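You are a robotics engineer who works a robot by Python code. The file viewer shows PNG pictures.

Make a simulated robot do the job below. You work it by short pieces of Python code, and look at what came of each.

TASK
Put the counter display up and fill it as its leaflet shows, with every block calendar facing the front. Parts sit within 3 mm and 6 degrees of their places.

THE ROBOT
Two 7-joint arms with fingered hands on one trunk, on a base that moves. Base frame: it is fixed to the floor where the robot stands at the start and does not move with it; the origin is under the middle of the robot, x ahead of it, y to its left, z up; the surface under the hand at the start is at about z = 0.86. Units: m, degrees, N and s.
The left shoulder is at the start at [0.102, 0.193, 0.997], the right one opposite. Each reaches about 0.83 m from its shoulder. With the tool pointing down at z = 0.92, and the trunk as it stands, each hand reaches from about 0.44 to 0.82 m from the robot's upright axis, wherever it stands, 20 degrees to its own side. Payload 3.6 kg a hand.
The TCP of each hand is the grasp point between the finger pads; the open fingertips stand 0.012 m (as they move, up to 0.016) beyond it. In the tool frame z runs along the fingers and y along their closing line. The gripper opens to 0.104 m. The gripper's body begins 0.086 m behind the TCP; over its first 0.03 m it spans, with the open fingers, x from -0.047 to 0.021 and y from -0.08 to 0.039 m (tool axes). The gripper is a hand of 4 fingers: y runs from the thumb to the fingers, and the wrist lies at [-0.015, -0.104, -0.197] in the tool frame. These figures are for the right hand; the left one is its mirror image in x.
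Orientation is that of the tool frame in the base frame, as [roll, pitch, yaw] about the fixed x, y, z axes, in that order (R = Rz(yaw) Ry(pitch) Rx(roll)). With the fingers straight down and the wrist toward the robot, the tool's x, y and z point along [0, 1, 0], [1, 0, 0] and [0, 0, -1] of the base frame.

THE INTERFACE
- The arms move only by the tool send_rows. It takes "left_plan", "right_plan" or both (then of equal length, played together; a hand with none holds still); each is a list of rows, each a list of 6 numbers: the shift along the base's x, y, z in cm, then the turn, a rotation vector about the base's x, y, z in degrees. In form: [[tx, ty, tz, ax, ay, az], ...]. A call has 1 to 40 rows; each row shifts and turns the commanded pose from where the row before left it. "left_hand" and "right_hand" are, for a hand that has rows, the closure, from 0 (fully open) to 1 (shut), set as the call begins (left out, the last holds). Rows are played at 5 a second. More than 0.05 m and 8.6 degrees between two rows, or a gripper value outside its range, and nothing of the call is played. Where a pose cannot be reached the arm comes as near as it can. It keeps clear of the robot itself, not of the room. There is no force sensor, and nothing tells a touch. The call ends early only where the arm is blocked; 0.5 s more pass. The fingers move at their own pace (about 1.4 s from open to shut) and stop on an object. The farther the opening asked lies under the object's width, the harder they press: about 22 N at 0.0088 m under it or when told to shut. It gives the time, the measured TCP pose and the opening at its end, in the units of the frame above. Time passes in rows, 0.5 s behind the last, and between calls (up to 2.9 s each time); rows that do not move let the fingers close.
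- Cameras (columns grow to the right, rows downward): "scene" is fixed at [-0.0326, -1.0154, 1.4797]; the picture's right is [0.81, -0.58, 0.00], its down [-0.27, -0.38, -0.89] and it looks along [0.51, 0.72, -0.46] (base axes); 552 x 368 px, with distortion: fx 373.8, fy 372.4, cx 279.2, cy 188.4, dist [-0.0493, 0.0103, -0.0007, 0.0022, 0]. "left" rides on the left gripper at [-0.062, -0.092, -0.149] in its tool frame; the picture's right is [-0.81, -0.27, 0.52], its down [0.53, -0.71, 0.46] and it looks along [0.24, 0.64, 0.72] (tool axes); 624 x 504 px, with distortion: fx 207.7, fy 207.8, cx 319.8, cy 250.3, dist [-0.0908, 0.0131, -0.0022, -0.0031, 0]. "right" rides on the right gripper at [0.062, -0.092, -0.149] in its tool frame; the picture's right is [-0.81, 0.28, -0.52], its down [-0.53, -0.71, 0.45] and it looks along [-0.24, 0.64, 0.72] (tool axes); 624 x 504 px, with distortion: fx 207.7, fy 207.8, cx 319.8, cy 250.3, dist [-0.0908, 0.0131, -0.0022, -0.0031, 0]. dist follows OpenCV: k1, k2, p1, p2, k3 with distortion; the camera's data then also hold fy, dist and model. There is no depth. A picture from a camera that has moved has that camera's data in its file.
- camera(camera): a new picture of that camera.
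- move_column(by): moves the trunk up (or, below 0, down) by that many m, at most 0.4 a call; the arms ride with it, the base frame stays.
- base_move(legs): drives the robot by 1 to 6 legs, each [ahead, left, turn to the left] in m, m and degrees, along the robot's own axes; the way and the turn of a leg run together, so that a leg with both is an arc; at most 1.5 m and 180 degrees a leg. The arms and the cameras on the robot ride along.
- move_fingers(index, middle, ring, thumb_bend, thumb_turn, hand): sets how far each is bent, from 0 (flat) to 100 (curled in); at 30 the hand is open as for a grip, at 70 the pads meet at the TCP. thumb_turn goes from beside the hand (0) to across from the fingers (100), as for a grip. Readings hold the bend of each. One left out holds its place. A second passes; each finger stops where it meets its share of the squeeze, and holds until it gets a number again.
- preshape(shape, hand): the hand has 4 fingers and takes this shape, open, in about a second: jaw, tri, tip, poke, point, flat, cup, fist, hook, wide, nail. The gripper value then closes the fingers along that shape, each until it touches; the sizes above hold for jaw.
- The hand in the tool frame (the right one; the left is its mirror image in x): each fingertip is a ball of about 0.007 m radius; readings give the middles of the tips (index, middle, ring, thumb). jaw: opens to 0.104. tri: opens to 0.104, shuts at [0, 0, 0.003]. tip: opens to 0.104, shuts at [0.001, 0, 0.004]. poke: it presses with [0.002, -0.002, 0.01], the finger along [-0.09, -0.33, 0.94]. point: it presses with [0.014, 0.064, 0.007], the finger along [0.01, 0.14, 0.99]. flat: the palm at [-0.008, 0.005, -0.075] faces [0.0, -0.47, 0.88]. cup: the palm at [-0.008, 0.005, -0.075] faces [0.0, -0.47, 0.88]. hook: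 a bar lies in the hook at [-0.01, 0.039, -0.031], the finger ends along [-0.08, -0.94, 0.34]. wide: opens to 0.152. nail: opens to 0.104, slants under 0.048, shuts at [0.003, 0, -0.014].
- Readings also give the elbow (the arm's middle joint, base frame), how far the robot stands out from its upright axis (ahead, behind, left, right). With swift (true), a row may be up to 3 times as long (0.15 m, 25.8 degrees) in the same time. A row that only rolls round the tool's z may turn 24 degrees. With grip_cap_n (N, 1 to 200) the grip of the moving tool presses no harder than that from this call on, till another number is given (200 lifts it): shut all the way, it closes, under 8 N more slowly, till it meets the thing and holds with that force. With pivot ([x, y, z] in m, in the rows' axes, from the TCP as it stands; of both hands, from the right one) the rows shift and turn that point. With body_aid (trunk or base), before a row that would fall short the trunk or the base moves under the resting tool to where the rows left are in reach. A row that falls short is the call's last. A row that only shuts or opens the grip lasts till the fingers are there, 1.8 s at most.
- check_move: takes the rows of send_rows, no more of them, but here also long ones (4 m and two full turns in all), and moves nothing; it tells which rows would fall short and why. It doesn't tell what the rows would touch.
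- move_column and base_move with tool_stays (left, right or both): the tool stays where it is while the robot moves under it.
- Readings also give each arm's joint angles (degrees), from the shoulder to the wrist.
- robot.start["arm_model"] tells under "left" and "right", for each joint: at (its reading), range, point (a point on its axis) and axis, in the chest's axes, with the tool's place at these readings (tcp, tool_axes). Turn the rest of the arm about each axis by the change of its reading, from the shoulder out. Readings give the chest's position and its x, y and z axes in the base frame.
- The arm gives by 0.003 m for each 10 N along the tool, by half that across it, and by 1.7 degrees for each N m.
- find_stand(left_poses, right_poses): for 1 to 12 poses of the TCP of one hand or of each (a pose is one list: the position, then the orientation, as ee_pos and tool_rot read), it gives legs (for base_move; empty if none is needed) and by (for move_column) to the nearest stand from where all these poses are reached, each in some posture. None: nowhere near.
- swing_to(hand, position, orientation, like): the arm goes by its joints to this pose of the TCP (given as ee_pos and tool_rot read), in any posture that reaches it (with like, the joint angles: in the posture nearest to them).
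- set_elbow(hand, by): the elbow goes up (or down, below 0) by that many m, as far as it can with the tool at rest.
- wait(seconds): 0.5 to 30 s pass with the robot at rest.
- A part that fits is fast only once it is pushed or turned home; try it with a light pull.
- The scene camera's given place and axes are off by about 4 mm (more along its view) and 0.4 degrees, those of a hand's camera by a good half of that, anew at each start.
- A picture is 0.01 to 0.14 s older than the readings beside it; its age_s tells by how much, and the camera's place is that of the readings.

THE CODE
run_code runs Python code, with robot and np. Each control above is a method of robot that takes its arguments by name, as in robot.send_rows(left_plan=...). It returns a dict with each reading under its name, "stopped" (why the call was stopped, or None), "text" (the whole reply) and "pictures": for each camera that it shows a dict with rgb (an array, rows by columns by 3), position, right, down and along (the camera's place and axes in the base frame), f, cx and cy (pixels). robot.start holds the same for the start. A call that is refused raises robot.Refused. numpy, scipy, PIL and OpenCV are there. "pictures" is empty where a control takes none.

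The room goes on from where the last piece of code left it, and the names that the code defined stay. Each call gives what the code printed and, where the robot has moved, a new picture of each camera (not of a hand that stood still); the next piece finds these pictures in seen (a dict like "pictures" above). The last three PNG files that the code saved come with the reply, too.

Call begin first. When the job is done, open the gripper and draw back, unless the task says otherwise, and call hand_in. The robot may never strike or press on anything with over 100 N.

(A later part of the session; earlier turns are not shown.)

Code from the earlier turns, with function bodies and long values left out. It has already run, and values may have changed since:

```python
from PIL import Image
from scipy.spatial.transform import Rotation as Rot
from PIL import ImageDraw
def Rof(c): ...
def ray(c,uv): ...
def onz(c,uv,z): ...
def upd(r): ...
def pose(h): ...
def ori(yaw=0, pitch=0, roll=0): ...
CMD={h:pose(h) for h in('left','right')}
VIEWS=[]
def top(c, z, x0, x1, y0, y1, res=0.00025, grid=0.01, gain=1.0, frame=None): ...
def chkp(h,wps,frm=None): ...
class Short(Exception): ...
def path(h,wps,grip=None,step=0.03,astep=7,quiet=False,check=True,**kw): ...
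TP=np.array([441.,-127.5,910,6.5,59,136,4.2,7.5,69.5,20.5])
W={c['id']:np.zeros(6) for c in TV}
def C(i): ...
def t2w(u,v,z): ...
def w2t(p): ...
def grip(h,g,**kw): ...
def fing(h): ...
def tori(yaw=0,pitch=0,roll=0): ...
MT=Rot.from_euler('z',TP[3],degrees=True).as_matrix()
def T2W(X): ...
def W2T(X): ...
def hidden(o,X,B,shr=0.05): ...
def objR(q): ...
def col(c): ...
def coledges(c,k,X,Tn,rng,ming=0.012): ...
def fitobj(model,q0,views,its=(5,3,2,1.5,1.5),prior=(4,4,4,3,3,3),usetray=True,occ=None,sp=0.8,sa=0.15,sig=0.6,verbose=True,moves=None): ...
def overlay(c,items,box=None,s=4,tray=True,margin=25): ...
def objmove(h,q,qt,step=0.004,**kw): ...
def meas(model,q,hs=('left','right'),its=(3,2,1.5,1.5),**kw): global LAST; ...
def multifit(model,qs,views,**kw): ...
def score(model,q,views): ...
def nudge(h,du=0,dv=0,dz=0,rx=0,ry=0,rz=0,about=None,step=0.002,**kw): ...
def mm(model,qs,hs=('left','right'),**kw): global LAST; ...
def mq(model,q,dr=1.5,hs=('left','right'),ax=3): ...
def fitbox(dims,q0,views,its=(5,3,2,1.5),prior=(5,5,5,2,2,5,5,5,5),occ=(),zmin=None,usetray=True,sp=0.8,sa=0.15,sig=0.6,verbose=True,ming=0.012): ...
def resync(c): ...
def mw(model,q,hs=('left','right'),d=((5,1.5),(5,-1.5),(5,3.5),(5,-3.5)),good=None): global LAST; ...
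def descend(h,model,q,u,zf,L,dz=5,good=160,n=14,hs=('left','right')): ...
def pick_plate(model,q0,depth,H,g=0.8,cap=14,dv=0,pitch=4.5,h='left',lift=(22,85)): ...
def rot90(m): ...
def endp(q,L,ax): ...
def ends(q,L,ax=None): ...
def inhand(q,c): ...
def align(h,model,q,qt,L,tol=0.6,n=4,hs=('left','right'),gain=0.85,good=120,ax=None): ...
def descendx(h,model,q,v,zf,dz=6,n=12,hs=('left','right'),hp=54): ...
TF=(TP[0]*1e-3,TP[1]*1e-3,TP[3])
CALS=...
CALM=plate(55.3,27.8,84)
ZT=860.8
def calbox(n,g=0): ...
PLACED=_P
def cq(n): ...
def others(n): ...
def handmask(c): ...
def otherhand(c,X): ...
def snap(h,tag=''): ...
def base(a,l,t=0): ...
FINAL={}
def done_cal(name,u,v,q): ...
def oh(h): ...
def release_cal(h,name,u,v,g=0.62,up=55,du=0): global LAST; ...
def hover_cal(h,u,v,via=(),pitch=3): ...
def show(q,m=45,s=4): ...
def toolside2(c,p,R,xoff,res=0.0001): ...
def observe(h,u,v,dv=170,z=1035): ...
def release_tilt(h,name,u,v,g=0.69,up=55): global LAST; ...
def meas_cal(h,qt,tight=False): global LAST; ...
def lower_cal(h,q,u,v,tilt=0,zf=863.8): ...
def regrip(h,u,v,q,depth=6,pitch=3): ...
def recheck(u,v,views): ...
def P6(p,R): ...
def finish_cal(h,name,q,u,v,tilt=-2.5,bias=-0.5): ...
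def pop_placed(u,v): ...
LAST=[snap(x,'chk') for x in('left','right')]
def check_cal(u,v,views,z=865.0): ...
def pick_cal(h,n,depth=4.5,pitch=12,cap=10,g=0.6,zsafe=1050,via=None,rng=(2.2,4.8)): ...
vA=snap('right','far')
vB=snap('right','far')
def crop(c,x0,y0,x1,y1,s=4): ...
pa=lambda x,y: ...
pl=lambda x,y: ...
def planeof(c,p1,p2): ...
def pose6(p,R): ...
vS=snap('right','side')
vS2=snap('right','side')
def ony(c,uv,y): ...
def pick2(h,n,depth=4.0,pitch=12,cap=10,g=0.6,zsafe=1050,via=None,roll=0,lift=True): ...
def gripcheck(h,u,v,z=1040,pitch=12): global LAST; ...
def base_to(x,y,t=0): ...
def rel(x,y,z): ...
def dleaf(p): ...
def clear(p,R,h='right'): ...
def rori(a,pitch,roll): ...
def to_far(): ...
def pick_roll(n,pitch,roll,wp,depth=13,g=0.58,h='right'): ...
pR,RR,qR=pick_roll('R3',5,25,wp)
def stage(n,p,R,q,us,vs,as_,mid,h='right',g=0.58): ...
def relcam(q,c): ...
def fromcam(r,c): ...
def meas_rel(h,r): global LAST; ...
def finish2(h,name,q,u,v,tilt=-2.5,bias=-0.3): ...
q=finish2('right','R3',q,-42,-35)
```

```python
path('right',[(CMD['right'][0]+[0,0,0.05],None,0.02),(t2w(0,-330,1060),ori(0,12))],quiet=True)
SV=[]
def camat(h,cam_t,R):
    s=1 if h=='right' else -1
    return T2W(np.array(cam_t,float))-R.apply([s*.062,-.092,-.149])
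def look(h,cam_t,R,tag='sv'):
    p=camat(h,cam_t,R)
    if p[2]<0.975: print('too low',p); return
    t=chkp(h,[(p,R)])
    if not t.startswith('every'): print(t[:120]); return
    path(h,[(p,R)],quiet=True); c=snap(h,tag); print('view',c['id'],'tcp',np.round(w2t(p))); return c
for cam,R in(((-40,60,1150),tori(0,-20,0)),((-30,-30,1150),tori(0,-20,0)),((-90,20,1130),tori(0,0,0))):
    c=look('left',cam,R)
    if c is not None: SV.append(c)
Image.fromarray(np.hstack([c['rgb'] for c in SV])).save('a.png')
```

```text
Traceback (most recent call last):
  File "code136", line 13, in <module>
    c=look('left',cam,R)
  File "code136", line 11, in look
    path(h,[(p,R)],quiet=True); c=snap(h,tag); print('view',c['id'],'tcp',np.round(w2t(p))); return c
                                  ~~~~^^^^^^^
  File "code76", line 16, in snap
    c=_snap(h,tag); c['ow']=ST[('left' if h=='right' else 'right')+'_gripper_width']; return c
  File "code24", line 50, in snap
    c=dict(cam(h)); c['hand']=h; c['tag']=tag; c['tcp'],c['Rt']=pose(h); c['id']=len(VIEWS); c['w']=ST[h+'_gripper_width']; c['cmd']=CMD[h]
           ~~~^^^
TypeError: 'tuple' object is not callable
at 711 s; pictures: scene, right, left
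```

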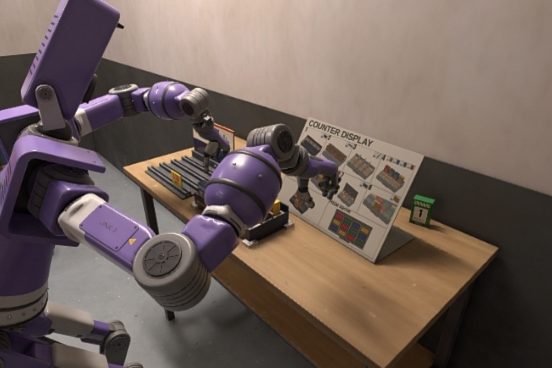

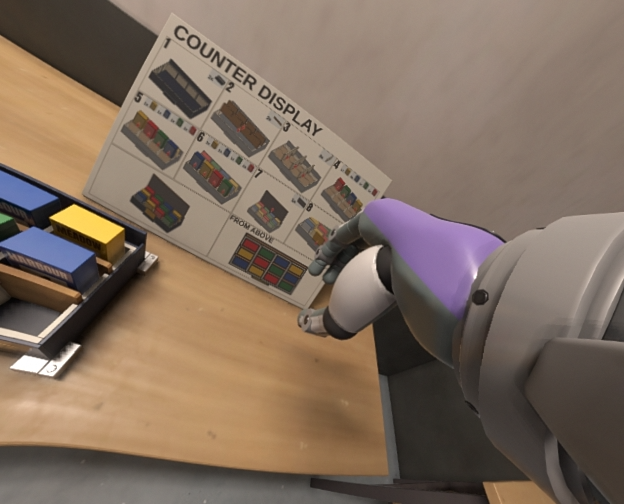

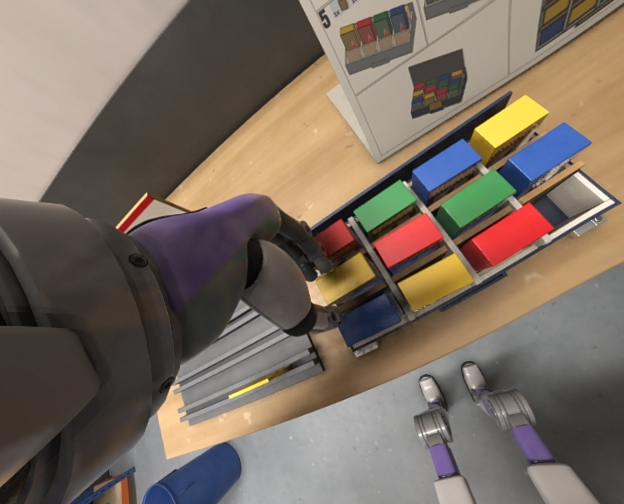

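```python
import types,dis
used={}
def walk(co,fn):
    for i in dis.get_instructions(co):
        if i.opname=='LOAD_GLOBAL' and i.argval in globals(): used.setdefault(i.argval,set()).add(fn)
    for k in co.co_consts:
        if isinstance(k,types.CodeType): walk(k,fn)
for k,v_ in list(globals().items()):
    if isinstance(v_,types.FunctionType) and v_.__code__.co_filename.startswith('code'): walk(v_.__code__,k)
print({k:(type(globals()[k]).__name__,sorted(x)[:3]) for k,x in used.items() if not callable(globals()[k]) and not isinstance(globals()[k],types.ModuleType)})
```

```text
{'ST': ('dict', ['_snap', 'base', 'base_to']), 'RD': ('Rotation', ['inhand', 'ori', 'rori']), 'robot': ('Robot', ['base', 'chk', 'chkp']), 'PIC': ('dict', ['send']), 'CMD': ('dict', ['_snap', 'nudge', 'objmove']), 'CAL': ('dict', ['corr', 'joint']), 'TP': ('ndarray', ['fitbox', 'fitmodel', 'fitobj']), 'W': ('dict', ['C', 'fitbox', 'fitmodel']), 'BIAS': ('dict', ['joint']), 'VIEWS': ('list', ['C', '_snap', 'inhand']), 'c26': ('ndarray', ['sc']), 'k': ('str', ['sc']), 'names': ('list', ['rackedges']), 'MASK': ('dict', ['_fe', 'handmask']), 'MT': ('ndarray', ['T2W', 'W2T', 'fitbox']), 'OT': ('ndarray', ['T2W', 'W2T']), 'MASK2': ('dict', ['handmask']), 'MASK3': ('dict', ['handmask']), 'PLACED': ('list', ['done_cal', 'fitbox', 'fitobj']), 'RT': ('Rotation', ['inhand', 'nudge', 'objmove']), 'LAST': ('list', ['align', 'descend', 'descendx']), 'RAILS': ('list', ['pick_plate']), 'CALS': ('dict', ['calbox', 'cq', 'gripcheck']), 'ZT': ('float', ['cq', 'pick2', 'pick_cal']), 'HB': ('list', ['others']), 'CALM': ('tuple', ['check_cal', 'gripcheck', 'hover_cal']), 'cam': ('tuple', ['_snap']), 'FINAL': ('dict', ['done_cal', 'finish_cal', 'pop_placed']), 'DC': ('tuple', ['hover_cal']), 'LFP': ('ndarray', ['dleaf']),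 'used': ('dict', ['walk'])}
at 711 s; pictures: none, as the robot has not moved
```

```python
def cam(h):
    r=upd(robot.camera(camera=h)); return r['pictures'][h]
SV=[snap('left','sv')]; print(SV[0].keys()); print(VIEWS[-2].keys())
for cp,R in(((-30,-30,1155),tori(0,-20,0)),((-100,10,1135),tori(0,0,0))):
    c=look('left',cp,R)
    if c is not None: SV.append(c)
Image.fromarray(np.hstack([c['rgb'] for c in SV])).save('a.png')
```

```text
dict_keys(['position', 'right', 'down', 'along', 'f', 'cx', 'cy', 'fy', 'dist', 'model', 'age_s', 'rgb', 'hand', 'tag', 'tcp', 'Rt', 'id', 'w', 'cmd', 'other', 'ow'])
dict_keys(['position', 'right', 'down', 'along', 'f', 'cx', 'cy', 'fy', 'dist', 'model', 'age_s', 'rgb', 'hand', 'tag', 'tcp', 'Rt', 'id', 'w', 'cmd', 'other', 'ow', 'c1', 'g1'])
view 446 tcp [  5.  32. 984.]
view 447 tcp [ -8.  72. 986.]
at 713 s; pictures: scene, left, a.png
```

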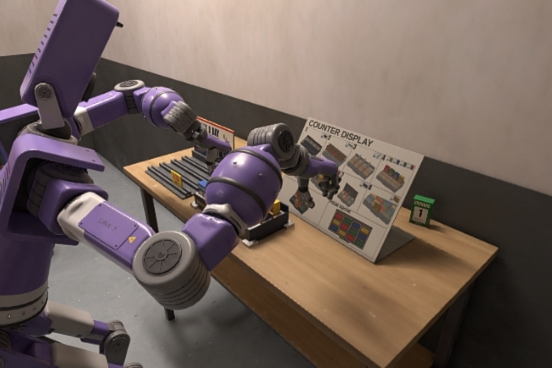

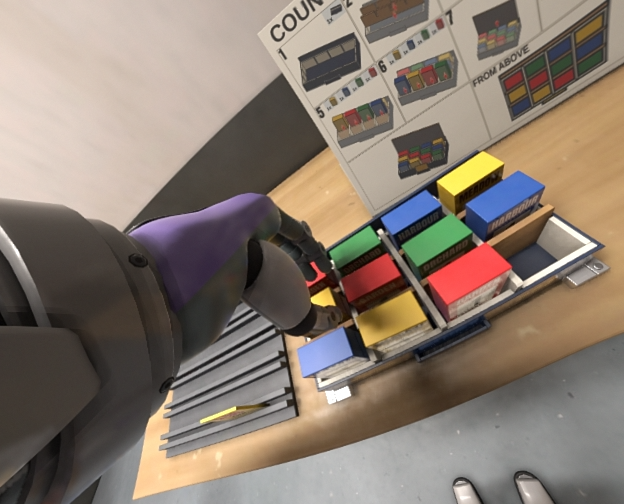

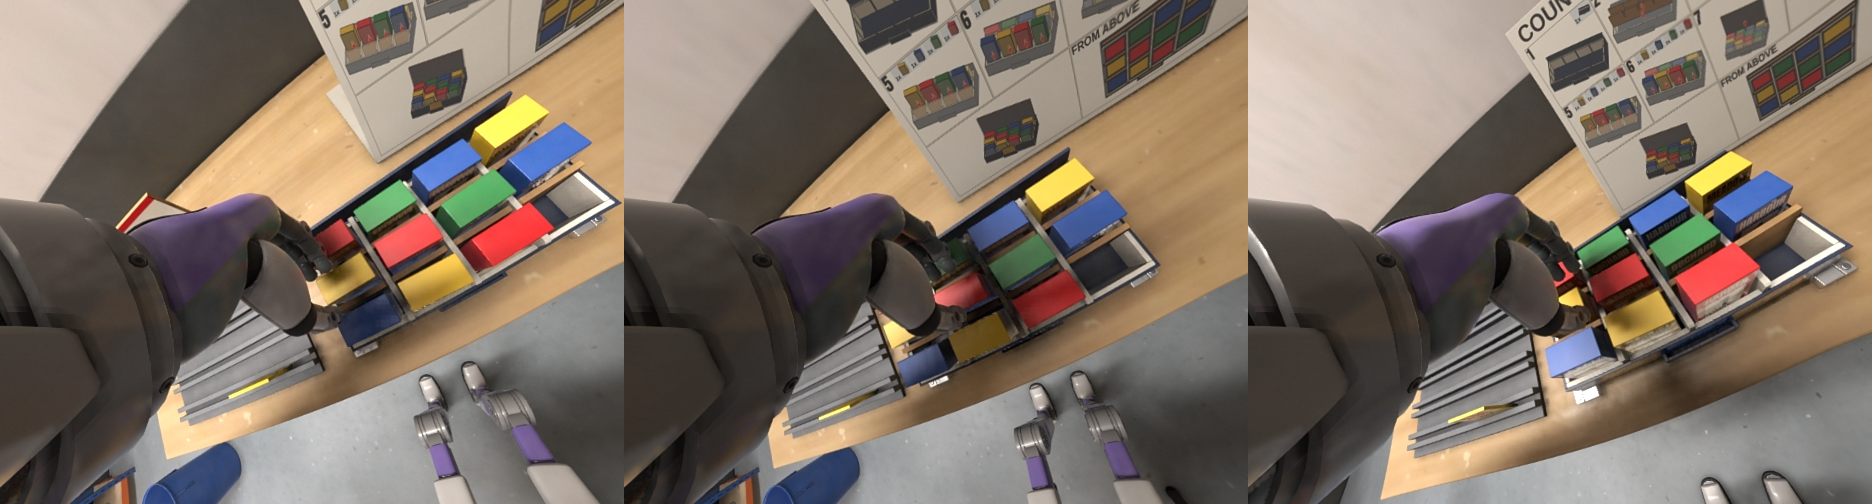

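```python
path('left',[(t2w(-8,100,1040),None,0.02),(t2w(-20,300,1060),ori(0,12))],quiet=True)
path('right',[(t2w(0,-200,1030),tori(0,0))],quiet=True)
for cp,R in(((-40,-90,1155),tori(0,-20,0)),((-30,-10,1155),tori(0,-20,0)),((-100,-50,1135),tori(0,0,0))):
    c=look('right',cp,R)
    if c is not None: SV.append(c)
def survey(views,keys=None,upd_=False):
    out={}
    for (u,v),(n,q0) in list(FINAL.items()):
        if keys and (u,v) not in keys: continue
        i=[j for j,b in enumerate(PLACED) if abs((b[0][0]+b[1][0])/2-q0[0])<1e-6 and abs((b[0][1]+b[1][1])/2-q0[1])<1e-6 and b[1][2]>940][0]
        bx=PLACED.pop(i)
        q=fitobj(CALM,np.r_[q0[:2],865,0,0,q0[5]],views,its=(2.5,1.5,1.5),prior=(4,4,1.0,0.05,0.05,5),verbose=False)
        print(n,(u,v),'now',np.round([q[0]-u,q[1]-v,q[2],q[5]],1),'|d|',round(np.hypot(q[0]-u,q[1]-v),1),'was',np.round([q0[0]-u,q0[1]-v,q0[5]],1)); out[(u,v)]=q
        if upd_: done_cal(n,u,v,q)
        else: PLACED.append(bx)
    return out
S1=survey(SV)
print([np.round(W[c['id']],2).tolist() for c in SV])
```

```text
view 448 tcp [  -5. -152.  984.]
view 449 tcp [  5. -72. 984.]
view 450 tcp [  -8. -112.  986.]
Y1 (42, -105) now [  0.9   1.  865.5  -0.2] |d| 1.3 was [ 1.4  0.4 -0.2]
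B1 (42, -35) now [  0.6   1.  864.9  -1.2] |d| 1.2 was [ 0.3  0.6 -0.8]
G2 (42, 35) now [  0.6   0.3 865.2   0.2] |d| 0.7 was [1.1 0.4 0.4]
R2 (42, 105) now [  0.9   0.3 865.4   0.7] |d| 1.0 was [1.2 0.2 0.8]
B2 (0, -105) now [  0.2   0.3 865.6   0.3] |d| 0.4 was [ 0.8 -0.3 -0. ]
R1 (0, 35) now [  0.9   1.1 865.9  -2. ] |d| 1.5 was [ 1.5  0.8 -1.9]
Y2 (0, 105) now [  0.7   1.1 865.4   1.2] |d| 1.3 was [1.2 0.5 1.4]
G1 (0, -35) now [ -0.3   0.4 865.4   1.3] |d| 0.5 was [0.1 0.2 1.7]
B3 (-42, 105) now [ -1.8   1.5 865.1  -0.2] |d| 2.4 was [-1.1  0.8 -0.4]
Y3 (-42, 35) now [ -1.    2.2 865.5  -2.1] |d| 2.4 was [-0.4  1.8 -2. ]
R3 (-42, -35) now [  0.9  -1.3 865.9   0.9] |d| 1.6 was [ 1.4 -1.5  1.4]
[[-0.03, -0.85, -0.25, 0.0, -0.04, -0.04], [0.02, -1.0, -0.4, -0.06, -0.05, -0.05], [0.84, -0.3, 0.45, -0.04, 0.0, 0.06], [-0.51, 0.12, 0.37, 0.04, 0.04, 0.04], [0.34, -0.56, -0.07, 0.01, 0.04, 0.04], [-0.97, 0.67, 0.86, 0.08, 0.04, 0.03]]
at 721 s; pictures: scene, right, left
```

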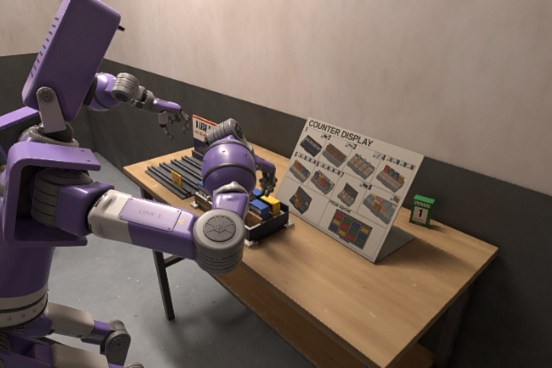

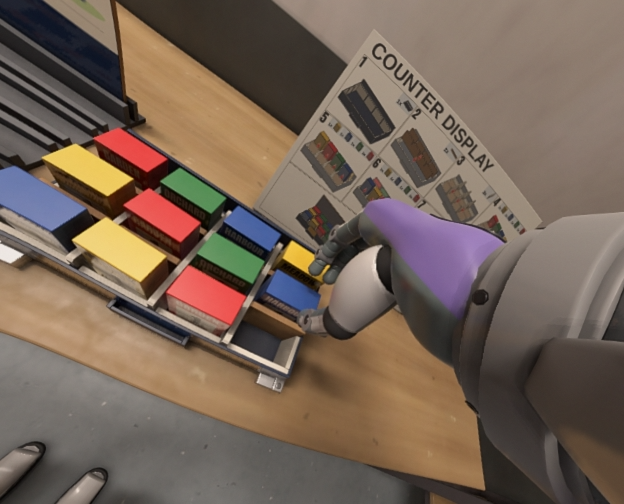

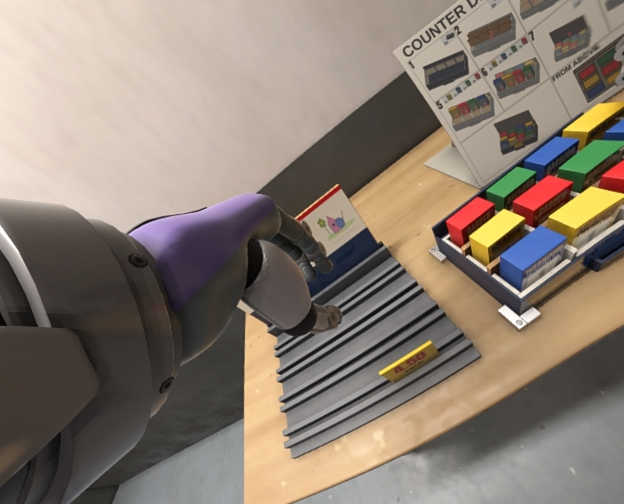

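```python
print(np.round(TP,2))
def rtop(c,z,u0,u1,v0,v1,res=0.16,lines=(),gain=1.0):
    im=Image.fromarray(top(C(c),z*1e-3,u0*1e-3,u1*1e-3,v0*1e-3,v1*1e-3,res=res*1e-3,grid=0,gain=gain,frame=TF)); d=ImageDraw.Draw(im)
    for (ua,va,ub,vb) in lines:
        for s in np.linspace(0,1,int(np.hypot(ub-ua,vb-va)/1.5)+2):
            x=(v1-(va+s*(vb-va)))/res; y=(u1-(ua+s*(ub-ua)))/res; d.ellipse([x-.8,y-.8,x+.8,y+.8],fill=(255,0,255))
    return np.array(im)
def rc(u,v,a=13.9,b=27.65): return [(u-a,v-b,u-a,v+b),(u+a,v-b,u+a,v+b),(u-a,v-b,u+a,v-b),(u-a,v+b,u+a,v+b)]
a_,b_,t_,w_=TP[4:8]
LIN=[(-a_,-b_,-a_,b_),(-a_-t_,-b_,-a_-t_,b_),(-a_,b_,0,b_),(-a_,b_+t_,0,b_+t_)]+[(-a_-t_,v+s*w_/2,-a_,v+s*w_/2) for v in(0,70) for s in(1,-1)]
ims=[]
for c in(SV[0],SV[4]):
    ims+= [rtop(c,949,-66,-18,-5,148,lines=rc(-42,105)+rc(-42,35)),rtop(c,910.3,-72,-45,-5,148,lines=LIN)]
Image.fromarray(np.vstack(ims)).save('a.png')
```

```text
[ 444.89 -127.98  910.34    6.61   60.05  136.95    4.95    7.35   69.98   21.01]
at 721 s; pictures: a.png
```

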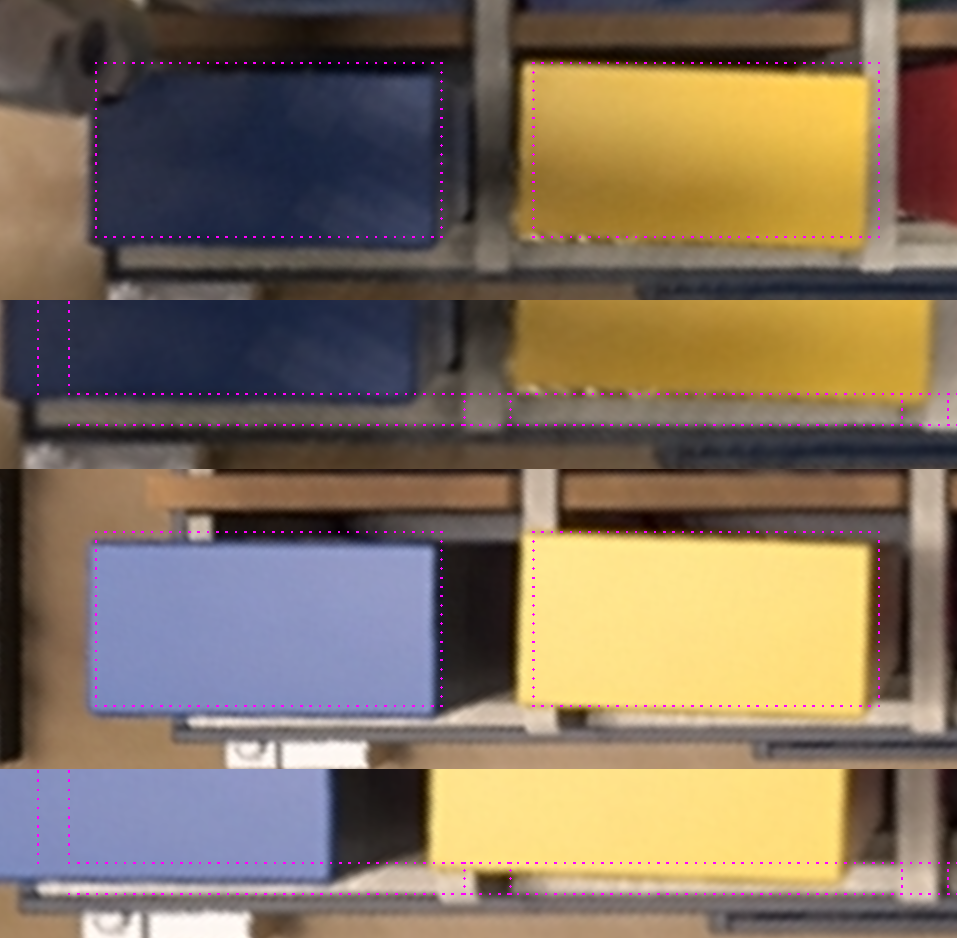

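```python
def popcell(u,v):
    n,q0=FINAL[(u,v)]; i=[j for j,b in enumerate(PLACED) if abs((b[0][0]+b[1][0])/2-q0[0])<1e-6 and abs((b[0][1]+b[1][1])/2-q0[1])<1e-6 and b[1][2]>940][0]
    PLACED.pop(i); return n,q0
for (u,v),q in S1.items():
    n,q0=popcell(u,v); q=q.copy(); q[2]=865; done_cal(n,u,v,q)
def regrip2(h,u,v,depth=3.4,pitch=11):
    global LAST
    n,q=popcell(u,v); grip(h,0.69); a=q[5]*0.7
    for z,st in((990,0.02),(968,0.008),(957,0.005)):
        path(h,[(t2w(q[0]-0.8,q[1],z),tori(a,pitch),st)],quiet=True)
        LAST=[snap(x,'rg') for x in(h,oh(h))]; fitobj(CALM,q,LAST,its=(2.5,1.5),prior=(.3,.3,.3,.05,.05,.5),verbose=False); resync(LAST[0]); print('tcp',np.round(w2t(CMD[h][0]),1))
    path(h,[(t2w(q[0]-0.8,q[1],949-depth),tori(a,pitch),0.004)],quiet=True); print('down',np.round(w2t(pose(h)[0]),1),np.round(w2t(CMD[h][0]),1))
    grip(h,1.0,grip_cap_n=10); fing(h)
    return n,q
observe('right',-42,35,dv=175)
n,q=regrip2('left',-42,35)
q1=meas_cal('left',q,True); show(q1)
```

```text
tcp [-42.7  38.1 989.4]
tcp [-42.9  37.4 970.9]
tcp [-42.8  35.4 957.1]
down [-45.5  38.2 944.4] [-43.8  37.2 945.6]
left tri w 0.0255 [61.0, 61.0, 98.0, 60.0, 100.0] [[-0.0086, 0.0195, 0.0037], [0.0078, 0.0196, 0.0028], [0.0253, -0.0068, -0.0608], [-0.0003, -0.0197, 0.0029]]
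best [-43.02  38.69 865.8    1.06  -0.3   -1.9 ] score 60.69
  in hand [ -1.2 -11.6  78.5] yaw,rx,ry [-0.71  0.81 11.06]
at 730 s; pictures: scene, right, left, a.png
```

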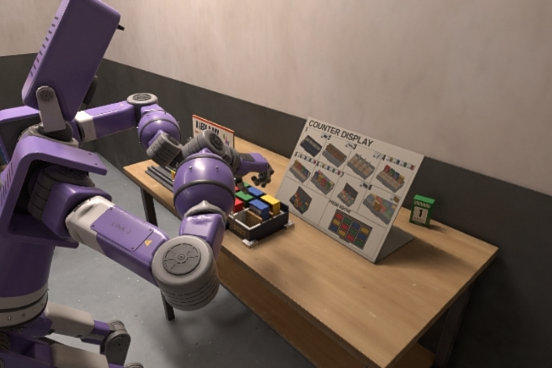

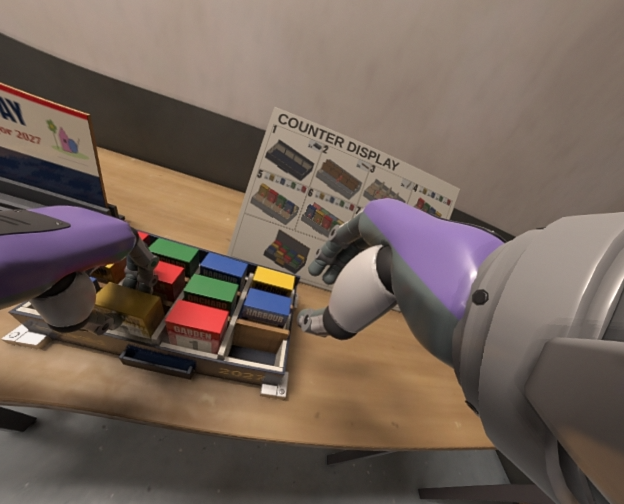

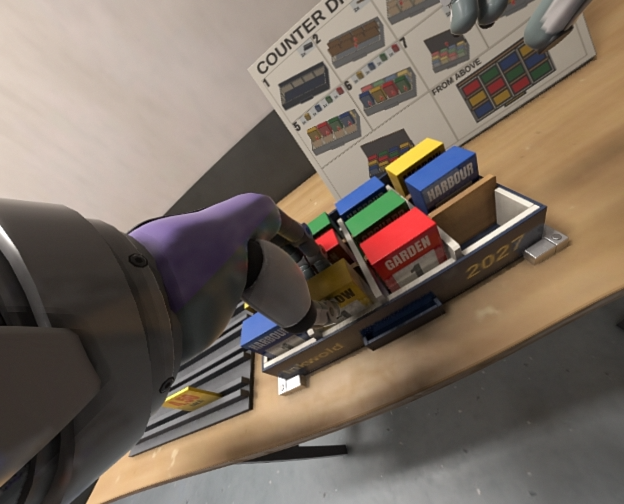

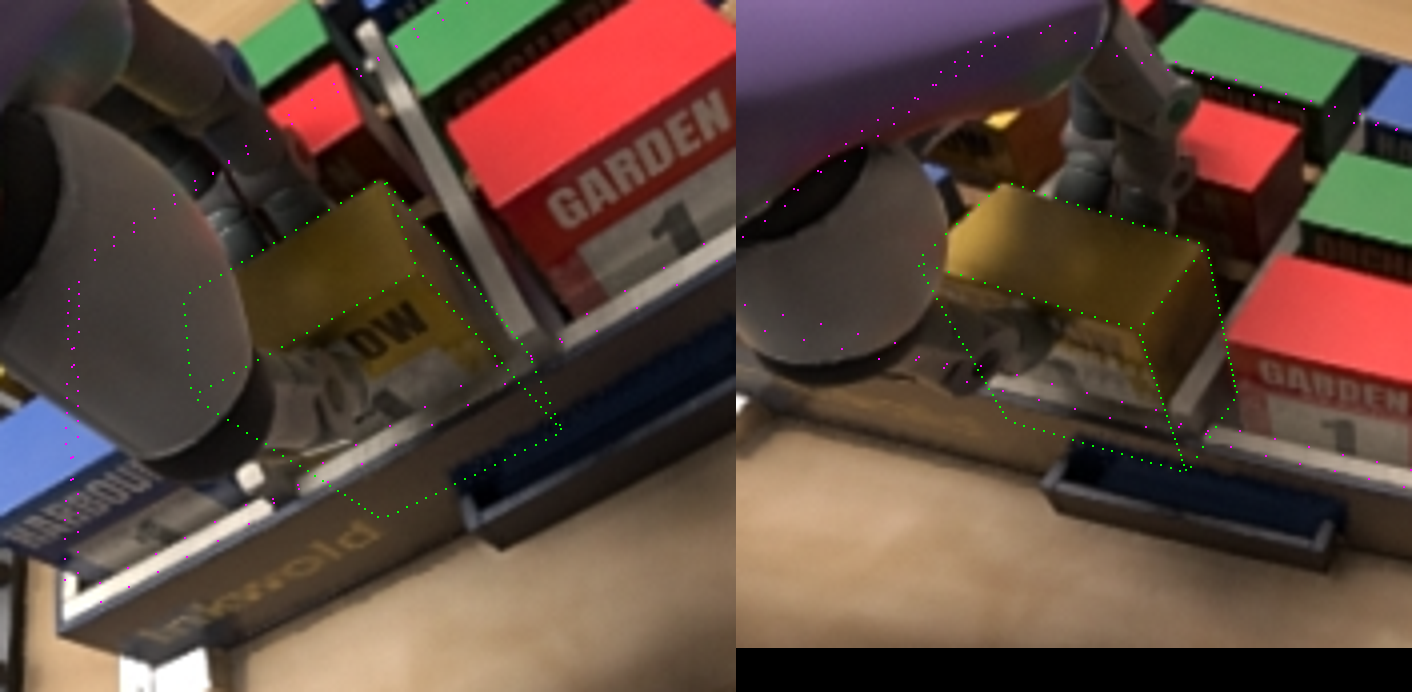

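```python
q0=np.array([q[0],q[1],865,0,0,q[5]]); r=relcam(q0,LAST[0]); resync(LAST[0])
nudge('left',dz=3.5,step=0.002)
qp,qf=meas_rel('left',r); qq=(qp+qf)/2
objmove('left',qq,np.array([-42.2,35,867.5,0,-1.0,0.]),step=0.002)
qp,qf=meas_rel('left',r); show(qf)
```

```text
rigid [-43.   36.7 868.2  -0.    0.2  -2.1] fit [-43.3  37.  868.6  -0.1   0.   -1.9] score 58
  rigid [-42.6  34.9 867.7  -0.1  -0.8  -0.3] fit [-42.9  35.2 868.1  -0.2  -0.9   0.1] score 50
at 732 s; pictures: scene, a.png
```

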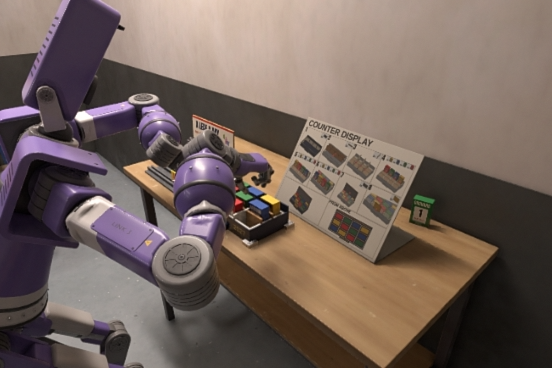

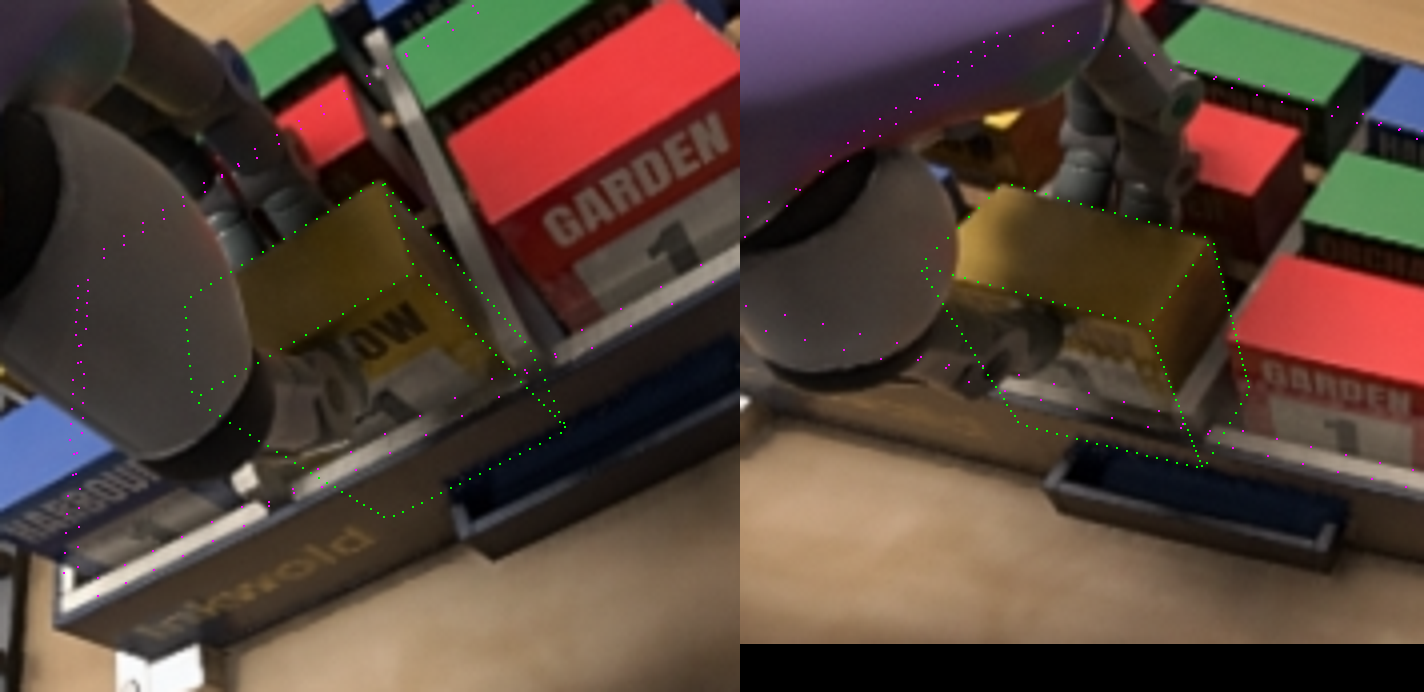

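```python
nudge('left',du=0.3,dz=-3.3,step=0.002)
qp,qf=meas_rel('left',r)
if (qp[2]+qf[2])/2>865.8: nudge('left',dz=-1.2); qp,qf=meas_rel('left',r)
q=release_tilt('left','Y3',-42,35); show(q); recheck(0,35,LAST)
```

```text
rigid [-42.3  33.8 865.4  -0.2  -0.8  -0.3] fit [-42.6  34.3 865.8  -0.2  -0.9  -0.3] score 51
left tri w 0.0317 [58.0, 58.0, 100.0, 58.0, 100.0] [[-0.009, 0.0226, 0.0044], [0.0089, 0.0236, 0.0028], [0.0255, -0.0041, -0.0659], [-0.0001, -0.0242, 0.0038]]
best [-40.88  34.03 865.     0.     0.     0.34] score 86.86
CELL -42 35 off [ 1.1 -1.  -0.   0.   0.   0.3]
best [  2.45  35.47 865.02   0.    -0.    -0.2 ] score 83.06
CELL 0 35 off [ 2.5  0.5  0.   0.  -0.  -0.2]
at 737 s; pictures: scene, left, a.png
```

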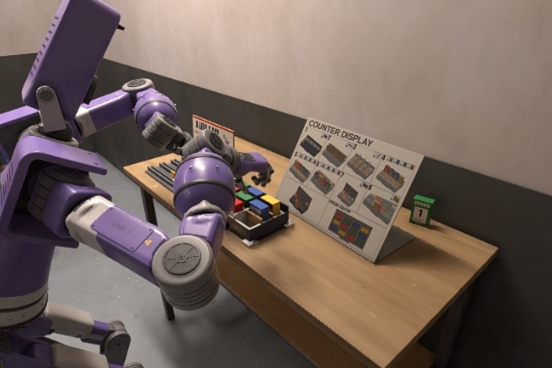

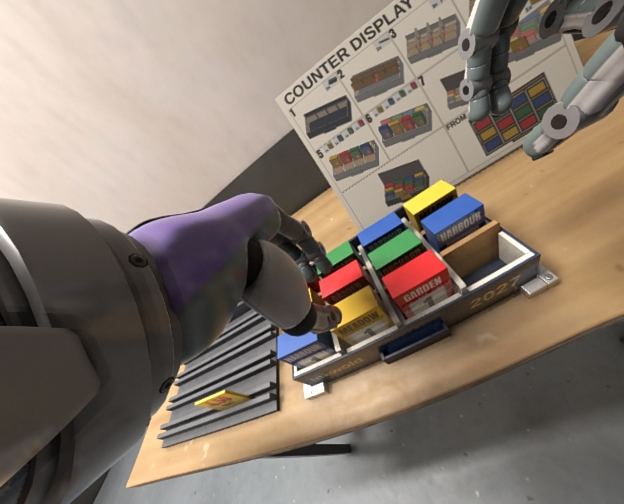

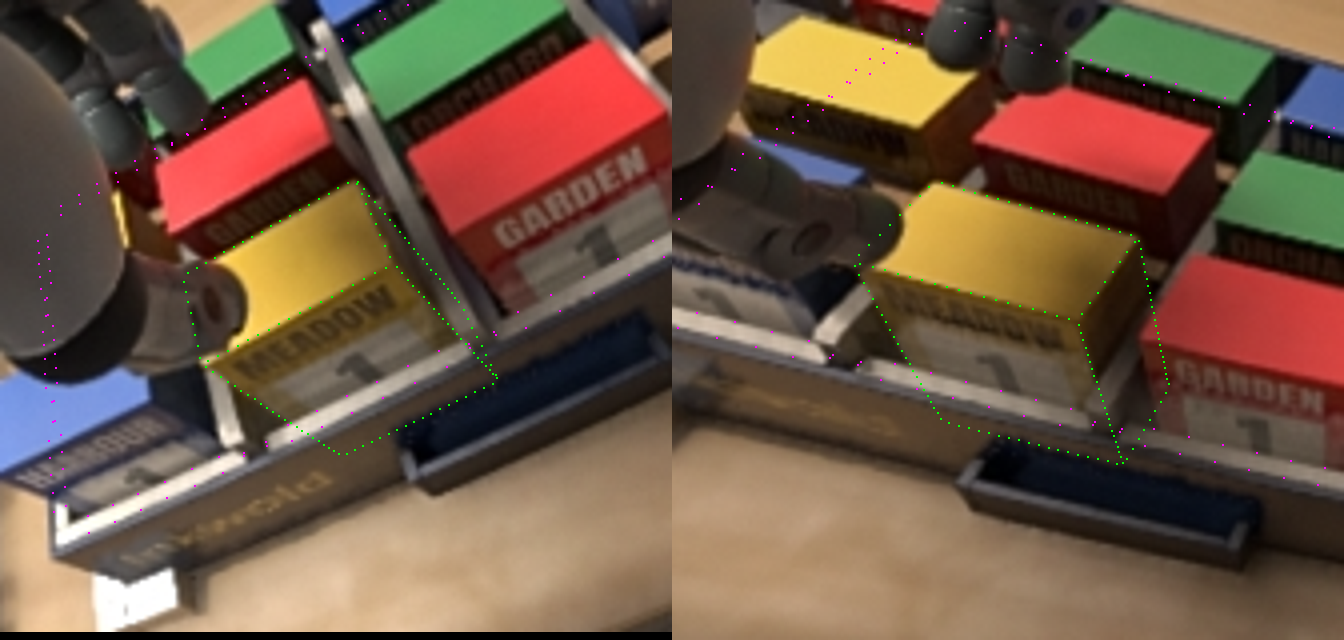

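```python
def survey_views(left=True,right=True):
    V=[]
    if left:
        path('right',[(t2w(0,-330,1060),ori(0,12))],quiet=True)
        for cp,R in(((-40,60,1155),tori(0,-20,0)),((-30,-30,1155),tori(0,-20,0)),((-100,10,1135),tori(0,0,0))):
            c=look('left',cp,R)
            if c is not None: V.append(c)
    if right:
        path('left',[(t2w(-8,100,1040),None,0.02),(t2w(-20,300,1060),ori(0,12))],quiet=True)
        path('right',[(t2w(0,-200,1030),tori(0,0))],quiet=True)
        for cp,R in(((-40,-90,1155),tori(0,-20,0)),((-30,-10,1155),tori(0,-20,0)),((-100,-50,1135),tori(0,0,0))):
            c=look('right',cp,R)
            if c is not None: V.append(c)
    return V
SV2=survey_views(); S2=survey(SV2)
ims=[]
for c in(SV2[0],SV2[4]):
    ims+= [rtop(c,949,-62,22,-5,148,lines=rc(-42,105)+rc(-42,35)+rc(0,35)+rc(0,105))]
Image.fromarray(np.vstack(ims)).save('a.png')
```

```text
view 467 tcp [ -5. 122. 984.]
view 468 tcp [  5.  32. 984.]
view 469 tcp [ -8.  72. 986.]
view 470 tcp [  -5. -152.  984.]
view 471 tcp [  5. -72. 984.]
view 472 tcp [  -8. -112.  986.]
Y1 (42, -105) now [  0.7   0.9 865.5  -0.2] |d| 1.1 was [ 0.9  1.  -0.2]
B1 (42, -35) now [  0.5   0.9 865.2  -1.2] |d| 1.0 was [ 0.6  1.  -1.2]
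G2 (42, 35) now [  0.6   0.1 865.5   0.1] |d| 0.6 was [0.6 0.3 0.2]
R2 (42, 105) now [  1.   -0.  865.6   0.7] |d| 1.0 was [0.9 0.3 0.7]
B2 (0, -105) now [  0.2   0.3 865.7   0.3] |d| 0.3 was [0.2 0.3 0.3]
R1 (0, 35) now [  2.2   0.7 866.   -0.4] |d| 2.3 was [ 2.5  0.5 -0.2]
Y2 (0, 105) now [  0.8   1.  865.7   1. ] |d| 1.3 was [0.7 1.1 1.2]
G1 (0, -35) now [ -0.4   0.2 865.5   1.4] |d| 0.4 was [-0.3  0.4  1.3]
B3 (-42, 105) now [ -1.8   1.4 865.3  -0.2] |d| 2.3 was [-1.8  1.5 -0.2]
Y3 (-42, 35) now [  0.7  -0.8 865.6   0.7] |d| 1.1 was [ 1.1 -1.   0.3]
R3 (-42, -35) now [  1.   -1.4 865.9   1. ] |d| 1.7 was [ 0.9 -1.3  0.9]
at 751 s; pictures: scene, right, left, a.png
```

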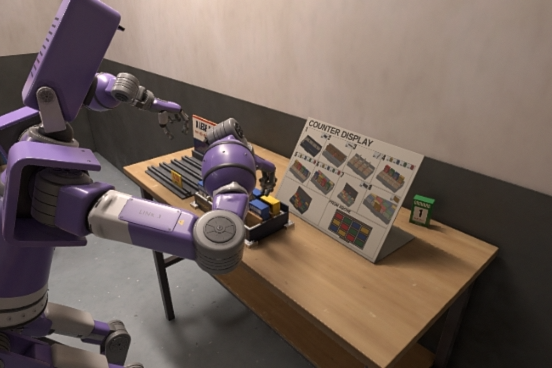

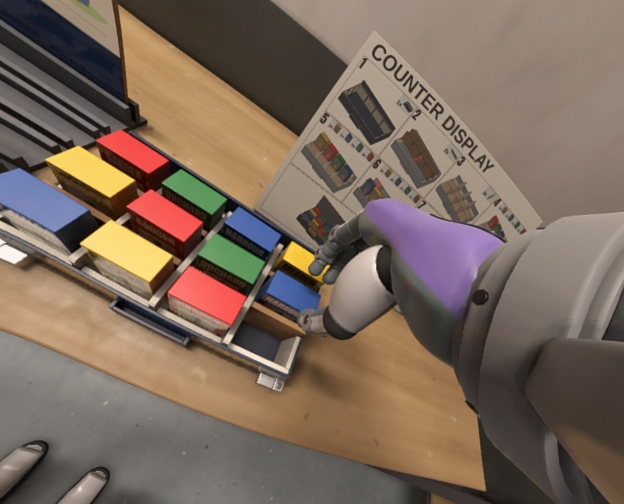

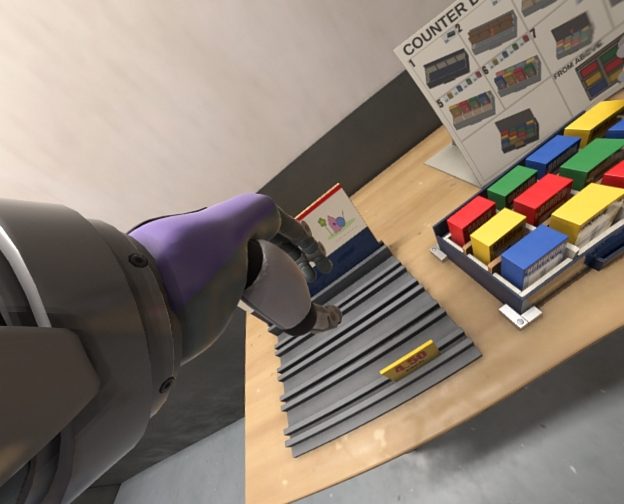

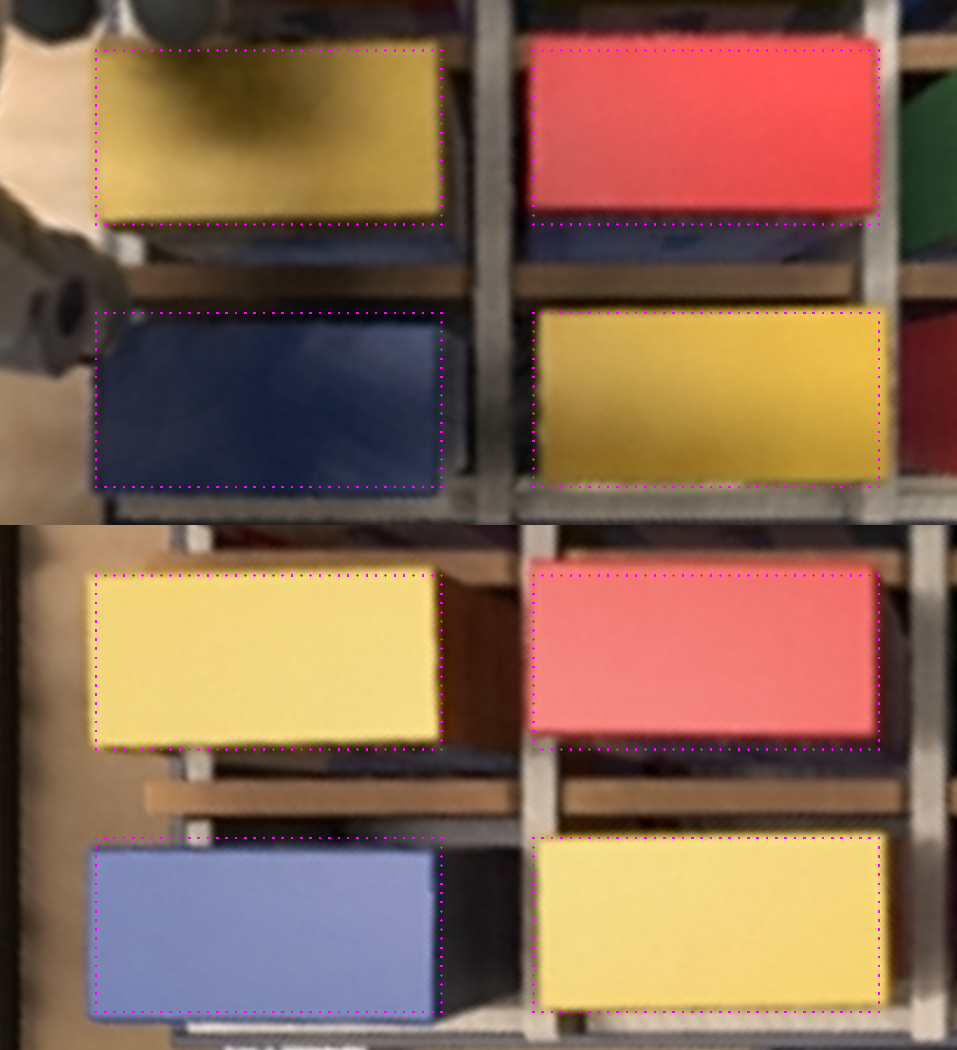

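```python
for (u,v),q in S2.items():
    n,q0=popcell(u,v); q=q.copy(); q[2]=865; done_cal(n,u,v,q)
path('left',[(rel(0.47,0.20,1.06),ori(6,12))],quiet=True)
to_far()
u,v,a=CALS['G3']; R=tori(a,5,48)
wp=[(t2w(260,-590,1030),tori(8,5,40)),(t2w(372,-540,1000),R),(t2w(u+4,v-45,985),R),(t2w(u+3,v-14,972),R)]
def clr_path(wp,h='right'):
    p0,R0_=CMD[h]
    for w in wp:
        p,Rr=w[0],w[1]
        for s in(0.25,0.5,0.75,1):
            Rs=Rot.from_rotvec(s*(Rr*R0_.inv()).as_rotvec())*R0_; c=clear(p0+s*(p-p0),Rs); print(min((x[0],k_) for k_,x in c.items()),min((x[1],k_) for k_,x in c.items()),end=' | ')
        p0,R0_=p,Rr; print()
    print(chkp(h,wp))
clr_path(wp+[(t2w(u+1,v-3,934),R)])
```

```text
base [0.0154, -0.5271, -0.7] L [  21. -210. 1060.] R [ -28. -597. 1070.]
base [0.1702, -0.5287, -0.0] L [  12.   59. 1070.] R [ 127. -611. 1070.]
(168, 'tip') (272, 'fing') | (159, 'tip') (236, 'fing') | (157, 'tip') (200, 'fing') | (162, 'tip') (161, 'low2') | 
(163, 'tip') (131, 'low2') | (171, 'tip') (100, 'low2') | (183, 'tip') (69, 'low2') | (190, 'thumb') (38, 'low2') | 
(170, 'thumb') (33, 'low2') | (150, 'cam') (29, 'low2') | (128, 'cam') (24, 'low2') | (107, 'cam') (19, 'low2') | 
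(100, 'cam') (20, 'low2') | (93, 'cam') (20, 'low2') | (86, 'cam') (20, 'low2') | (79, 'cam') (20, 'low2') | 
(79, 'cam') (21, 'low2') | (79, 'cam') (21, 'low2') | (80, 'cam') (22, 'low2') | (81, 'cam') (22, 'low2') | 
every row is in reach
at 763 s; pictures: scene, right, left
```

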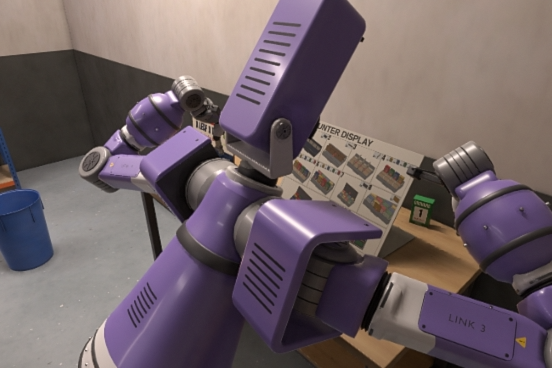

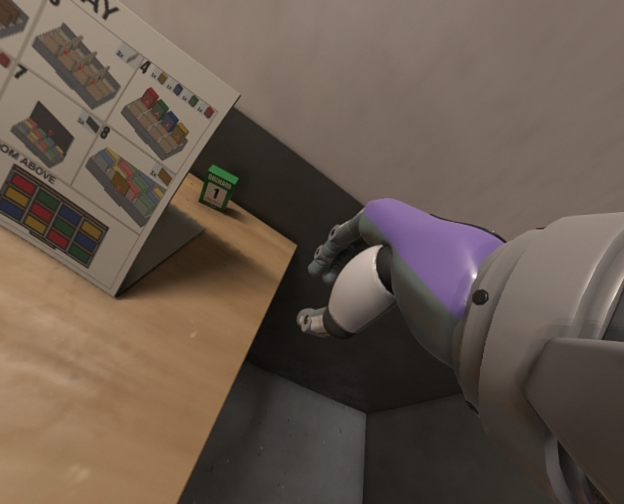

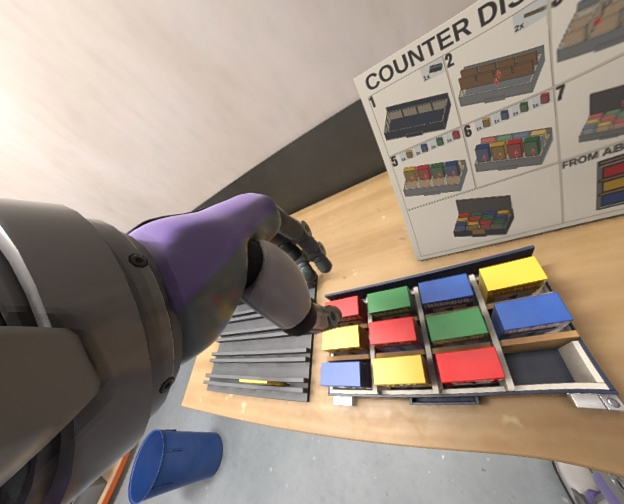

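```python
from scipy import ndimage as ndi
vN=snap('right','wall')
def trace(c,p0,p1,n=12,rng=5):
    g=ndi.gaussian_filter(c['rgb'].astype(float).mean(2),0.8); p0=np.array(p0,float); p1=np.array(p1,float); t=(p1-p0)/np.linalg.norm(p1-p0); nn=np.array([-t[1],t[0]]); out=[]
    for f_ in np.linspace(0,1,n):
        s=np.arange(-rng,rng+.01,.25); pr=np.mean([ndi.map_coordinates(g,((p0+f_*(p1-p0)+o*t)[None]+s[:,None]*nn)[:,::-1].T,order=1) for o in(-2,-1,0,1,2)],0)
        d=np.abs(np.gradient(pr)); out.append(p0+f_*(p1-p0)+s[np.argmax(d)]*nn)
    return np.array(out)
for c,p0,p1 in((vN,(252,364),(355,408)),(vB,(262,367),(355,388)),(vS2,(197,311),(290,319)),(vS,(20,215),(205,216))):
    print(c['id'],np.round([w2t(onz(C(c),p,0))[0] for p in trace(c,p0,p1,8)]))
pre=[c for c in VIEWS if c['tag']=='pre' and c['hand']=='right']; print([(c['id'],np.round(w2t(c['position']))) for c in pre[-4:]])
c=pre[-2]; Image.fromarray(c['rgb']).save('a.png')
```

```text
473 [435. 436. 440. 441. 441. 440. 441. 440.]
392 [440. 446. 447. 448. 447. 447. 449. 450.]
394 [443. 442. 442. 447. 450. 452. 454. 456.]
393 [437. 435. 437. 442. 443. 443. 440. 442.]
[(396, array([ -50., -485., 1103.])), (411, array([ 199., -513., 1103.])), (428, array([ 284., -520., 1128.])), (430, array([  17., -492., 1101.]))]
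at 763 s; pictures: a.png
```

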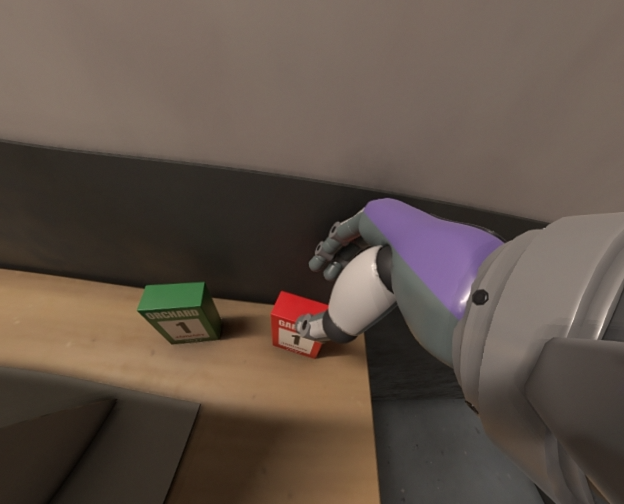

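```python
rows=[]
for c,p0,p1 in((VIEWS[428],(60,148),(340,185)),(vN,(243,116),(355,192)),(vB,(205,97),(355,196)),(vA,(255,144),(345,175)),(vS2,(75,10),(370,187))):
    k_=C(c); sl=[]
    for p in trace(c,p0,p1,8,rng=6):
        o,d=ray(k_,p); o=W2T(o); d=MT.T@d; sl.append(d[2]/d[0])
    print(c['id'],np.round(o),np.round(sl,3)); rows.append((o[0],o[2],np.median(sl)))
for U in(440,450,460,470): print(U,[round(z+s*(U-u),1) for u,z,s in rows])
print('table back edge',np.round([w2t(onz(C(VIEWS[428]),p,0.8608))[0] for p in trace(VIEWS[428],(40,273),(130,286),5)]))
```

```text
428 [ 286. -520. 1129.] [-0.492 -0.492 -0.494 -0.493 -0.494 -0.495 -0.496 -0.496]
473 [   5. -553. 1198.] [-0.337 -0.336 -0.335 -0.336 -0.337 -0.336 -0.336 -0.337]
392 [  60. -524. 1188.] [-0.354 -0.354 -0.353 -0.352 -0.353 -0.353 -0.353 -0.353]
390 [-105. -529. 1193.] [-0.258 -0.259 -0.258 -0.258 -0.259 -0.258 -0.259 -0.259]
394 [ -59. -600. 1212.] [-0.313 -0.313 -0.314 -0.313 -0.317 -0.318 -0.315 -0.317]
440 [np.float64(1053.4), np.float64(1051.9), np.float64(1054.2), np.float64(1052.2), np.float64(1054.6)]
450 [np.float64(1048.5), np.float64(1048.5), np.float64(1050.7), np.float64(1049.7), np.float64(1051.5)]
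460 [np.float64(1043.5), np.float64(1045.2), np.float64(1047.1), np.float64(1047.1), np.float64(1048.4)]
470 [np.float64(1038.6), np.float64(1041.8), np.float64(1043.6), np.float64(1044.5), np.float64(1045.2)]
table back edge [434. 434. 434. 434. 434.]
at 763 s; pictures: none, as the robot has not moved
```

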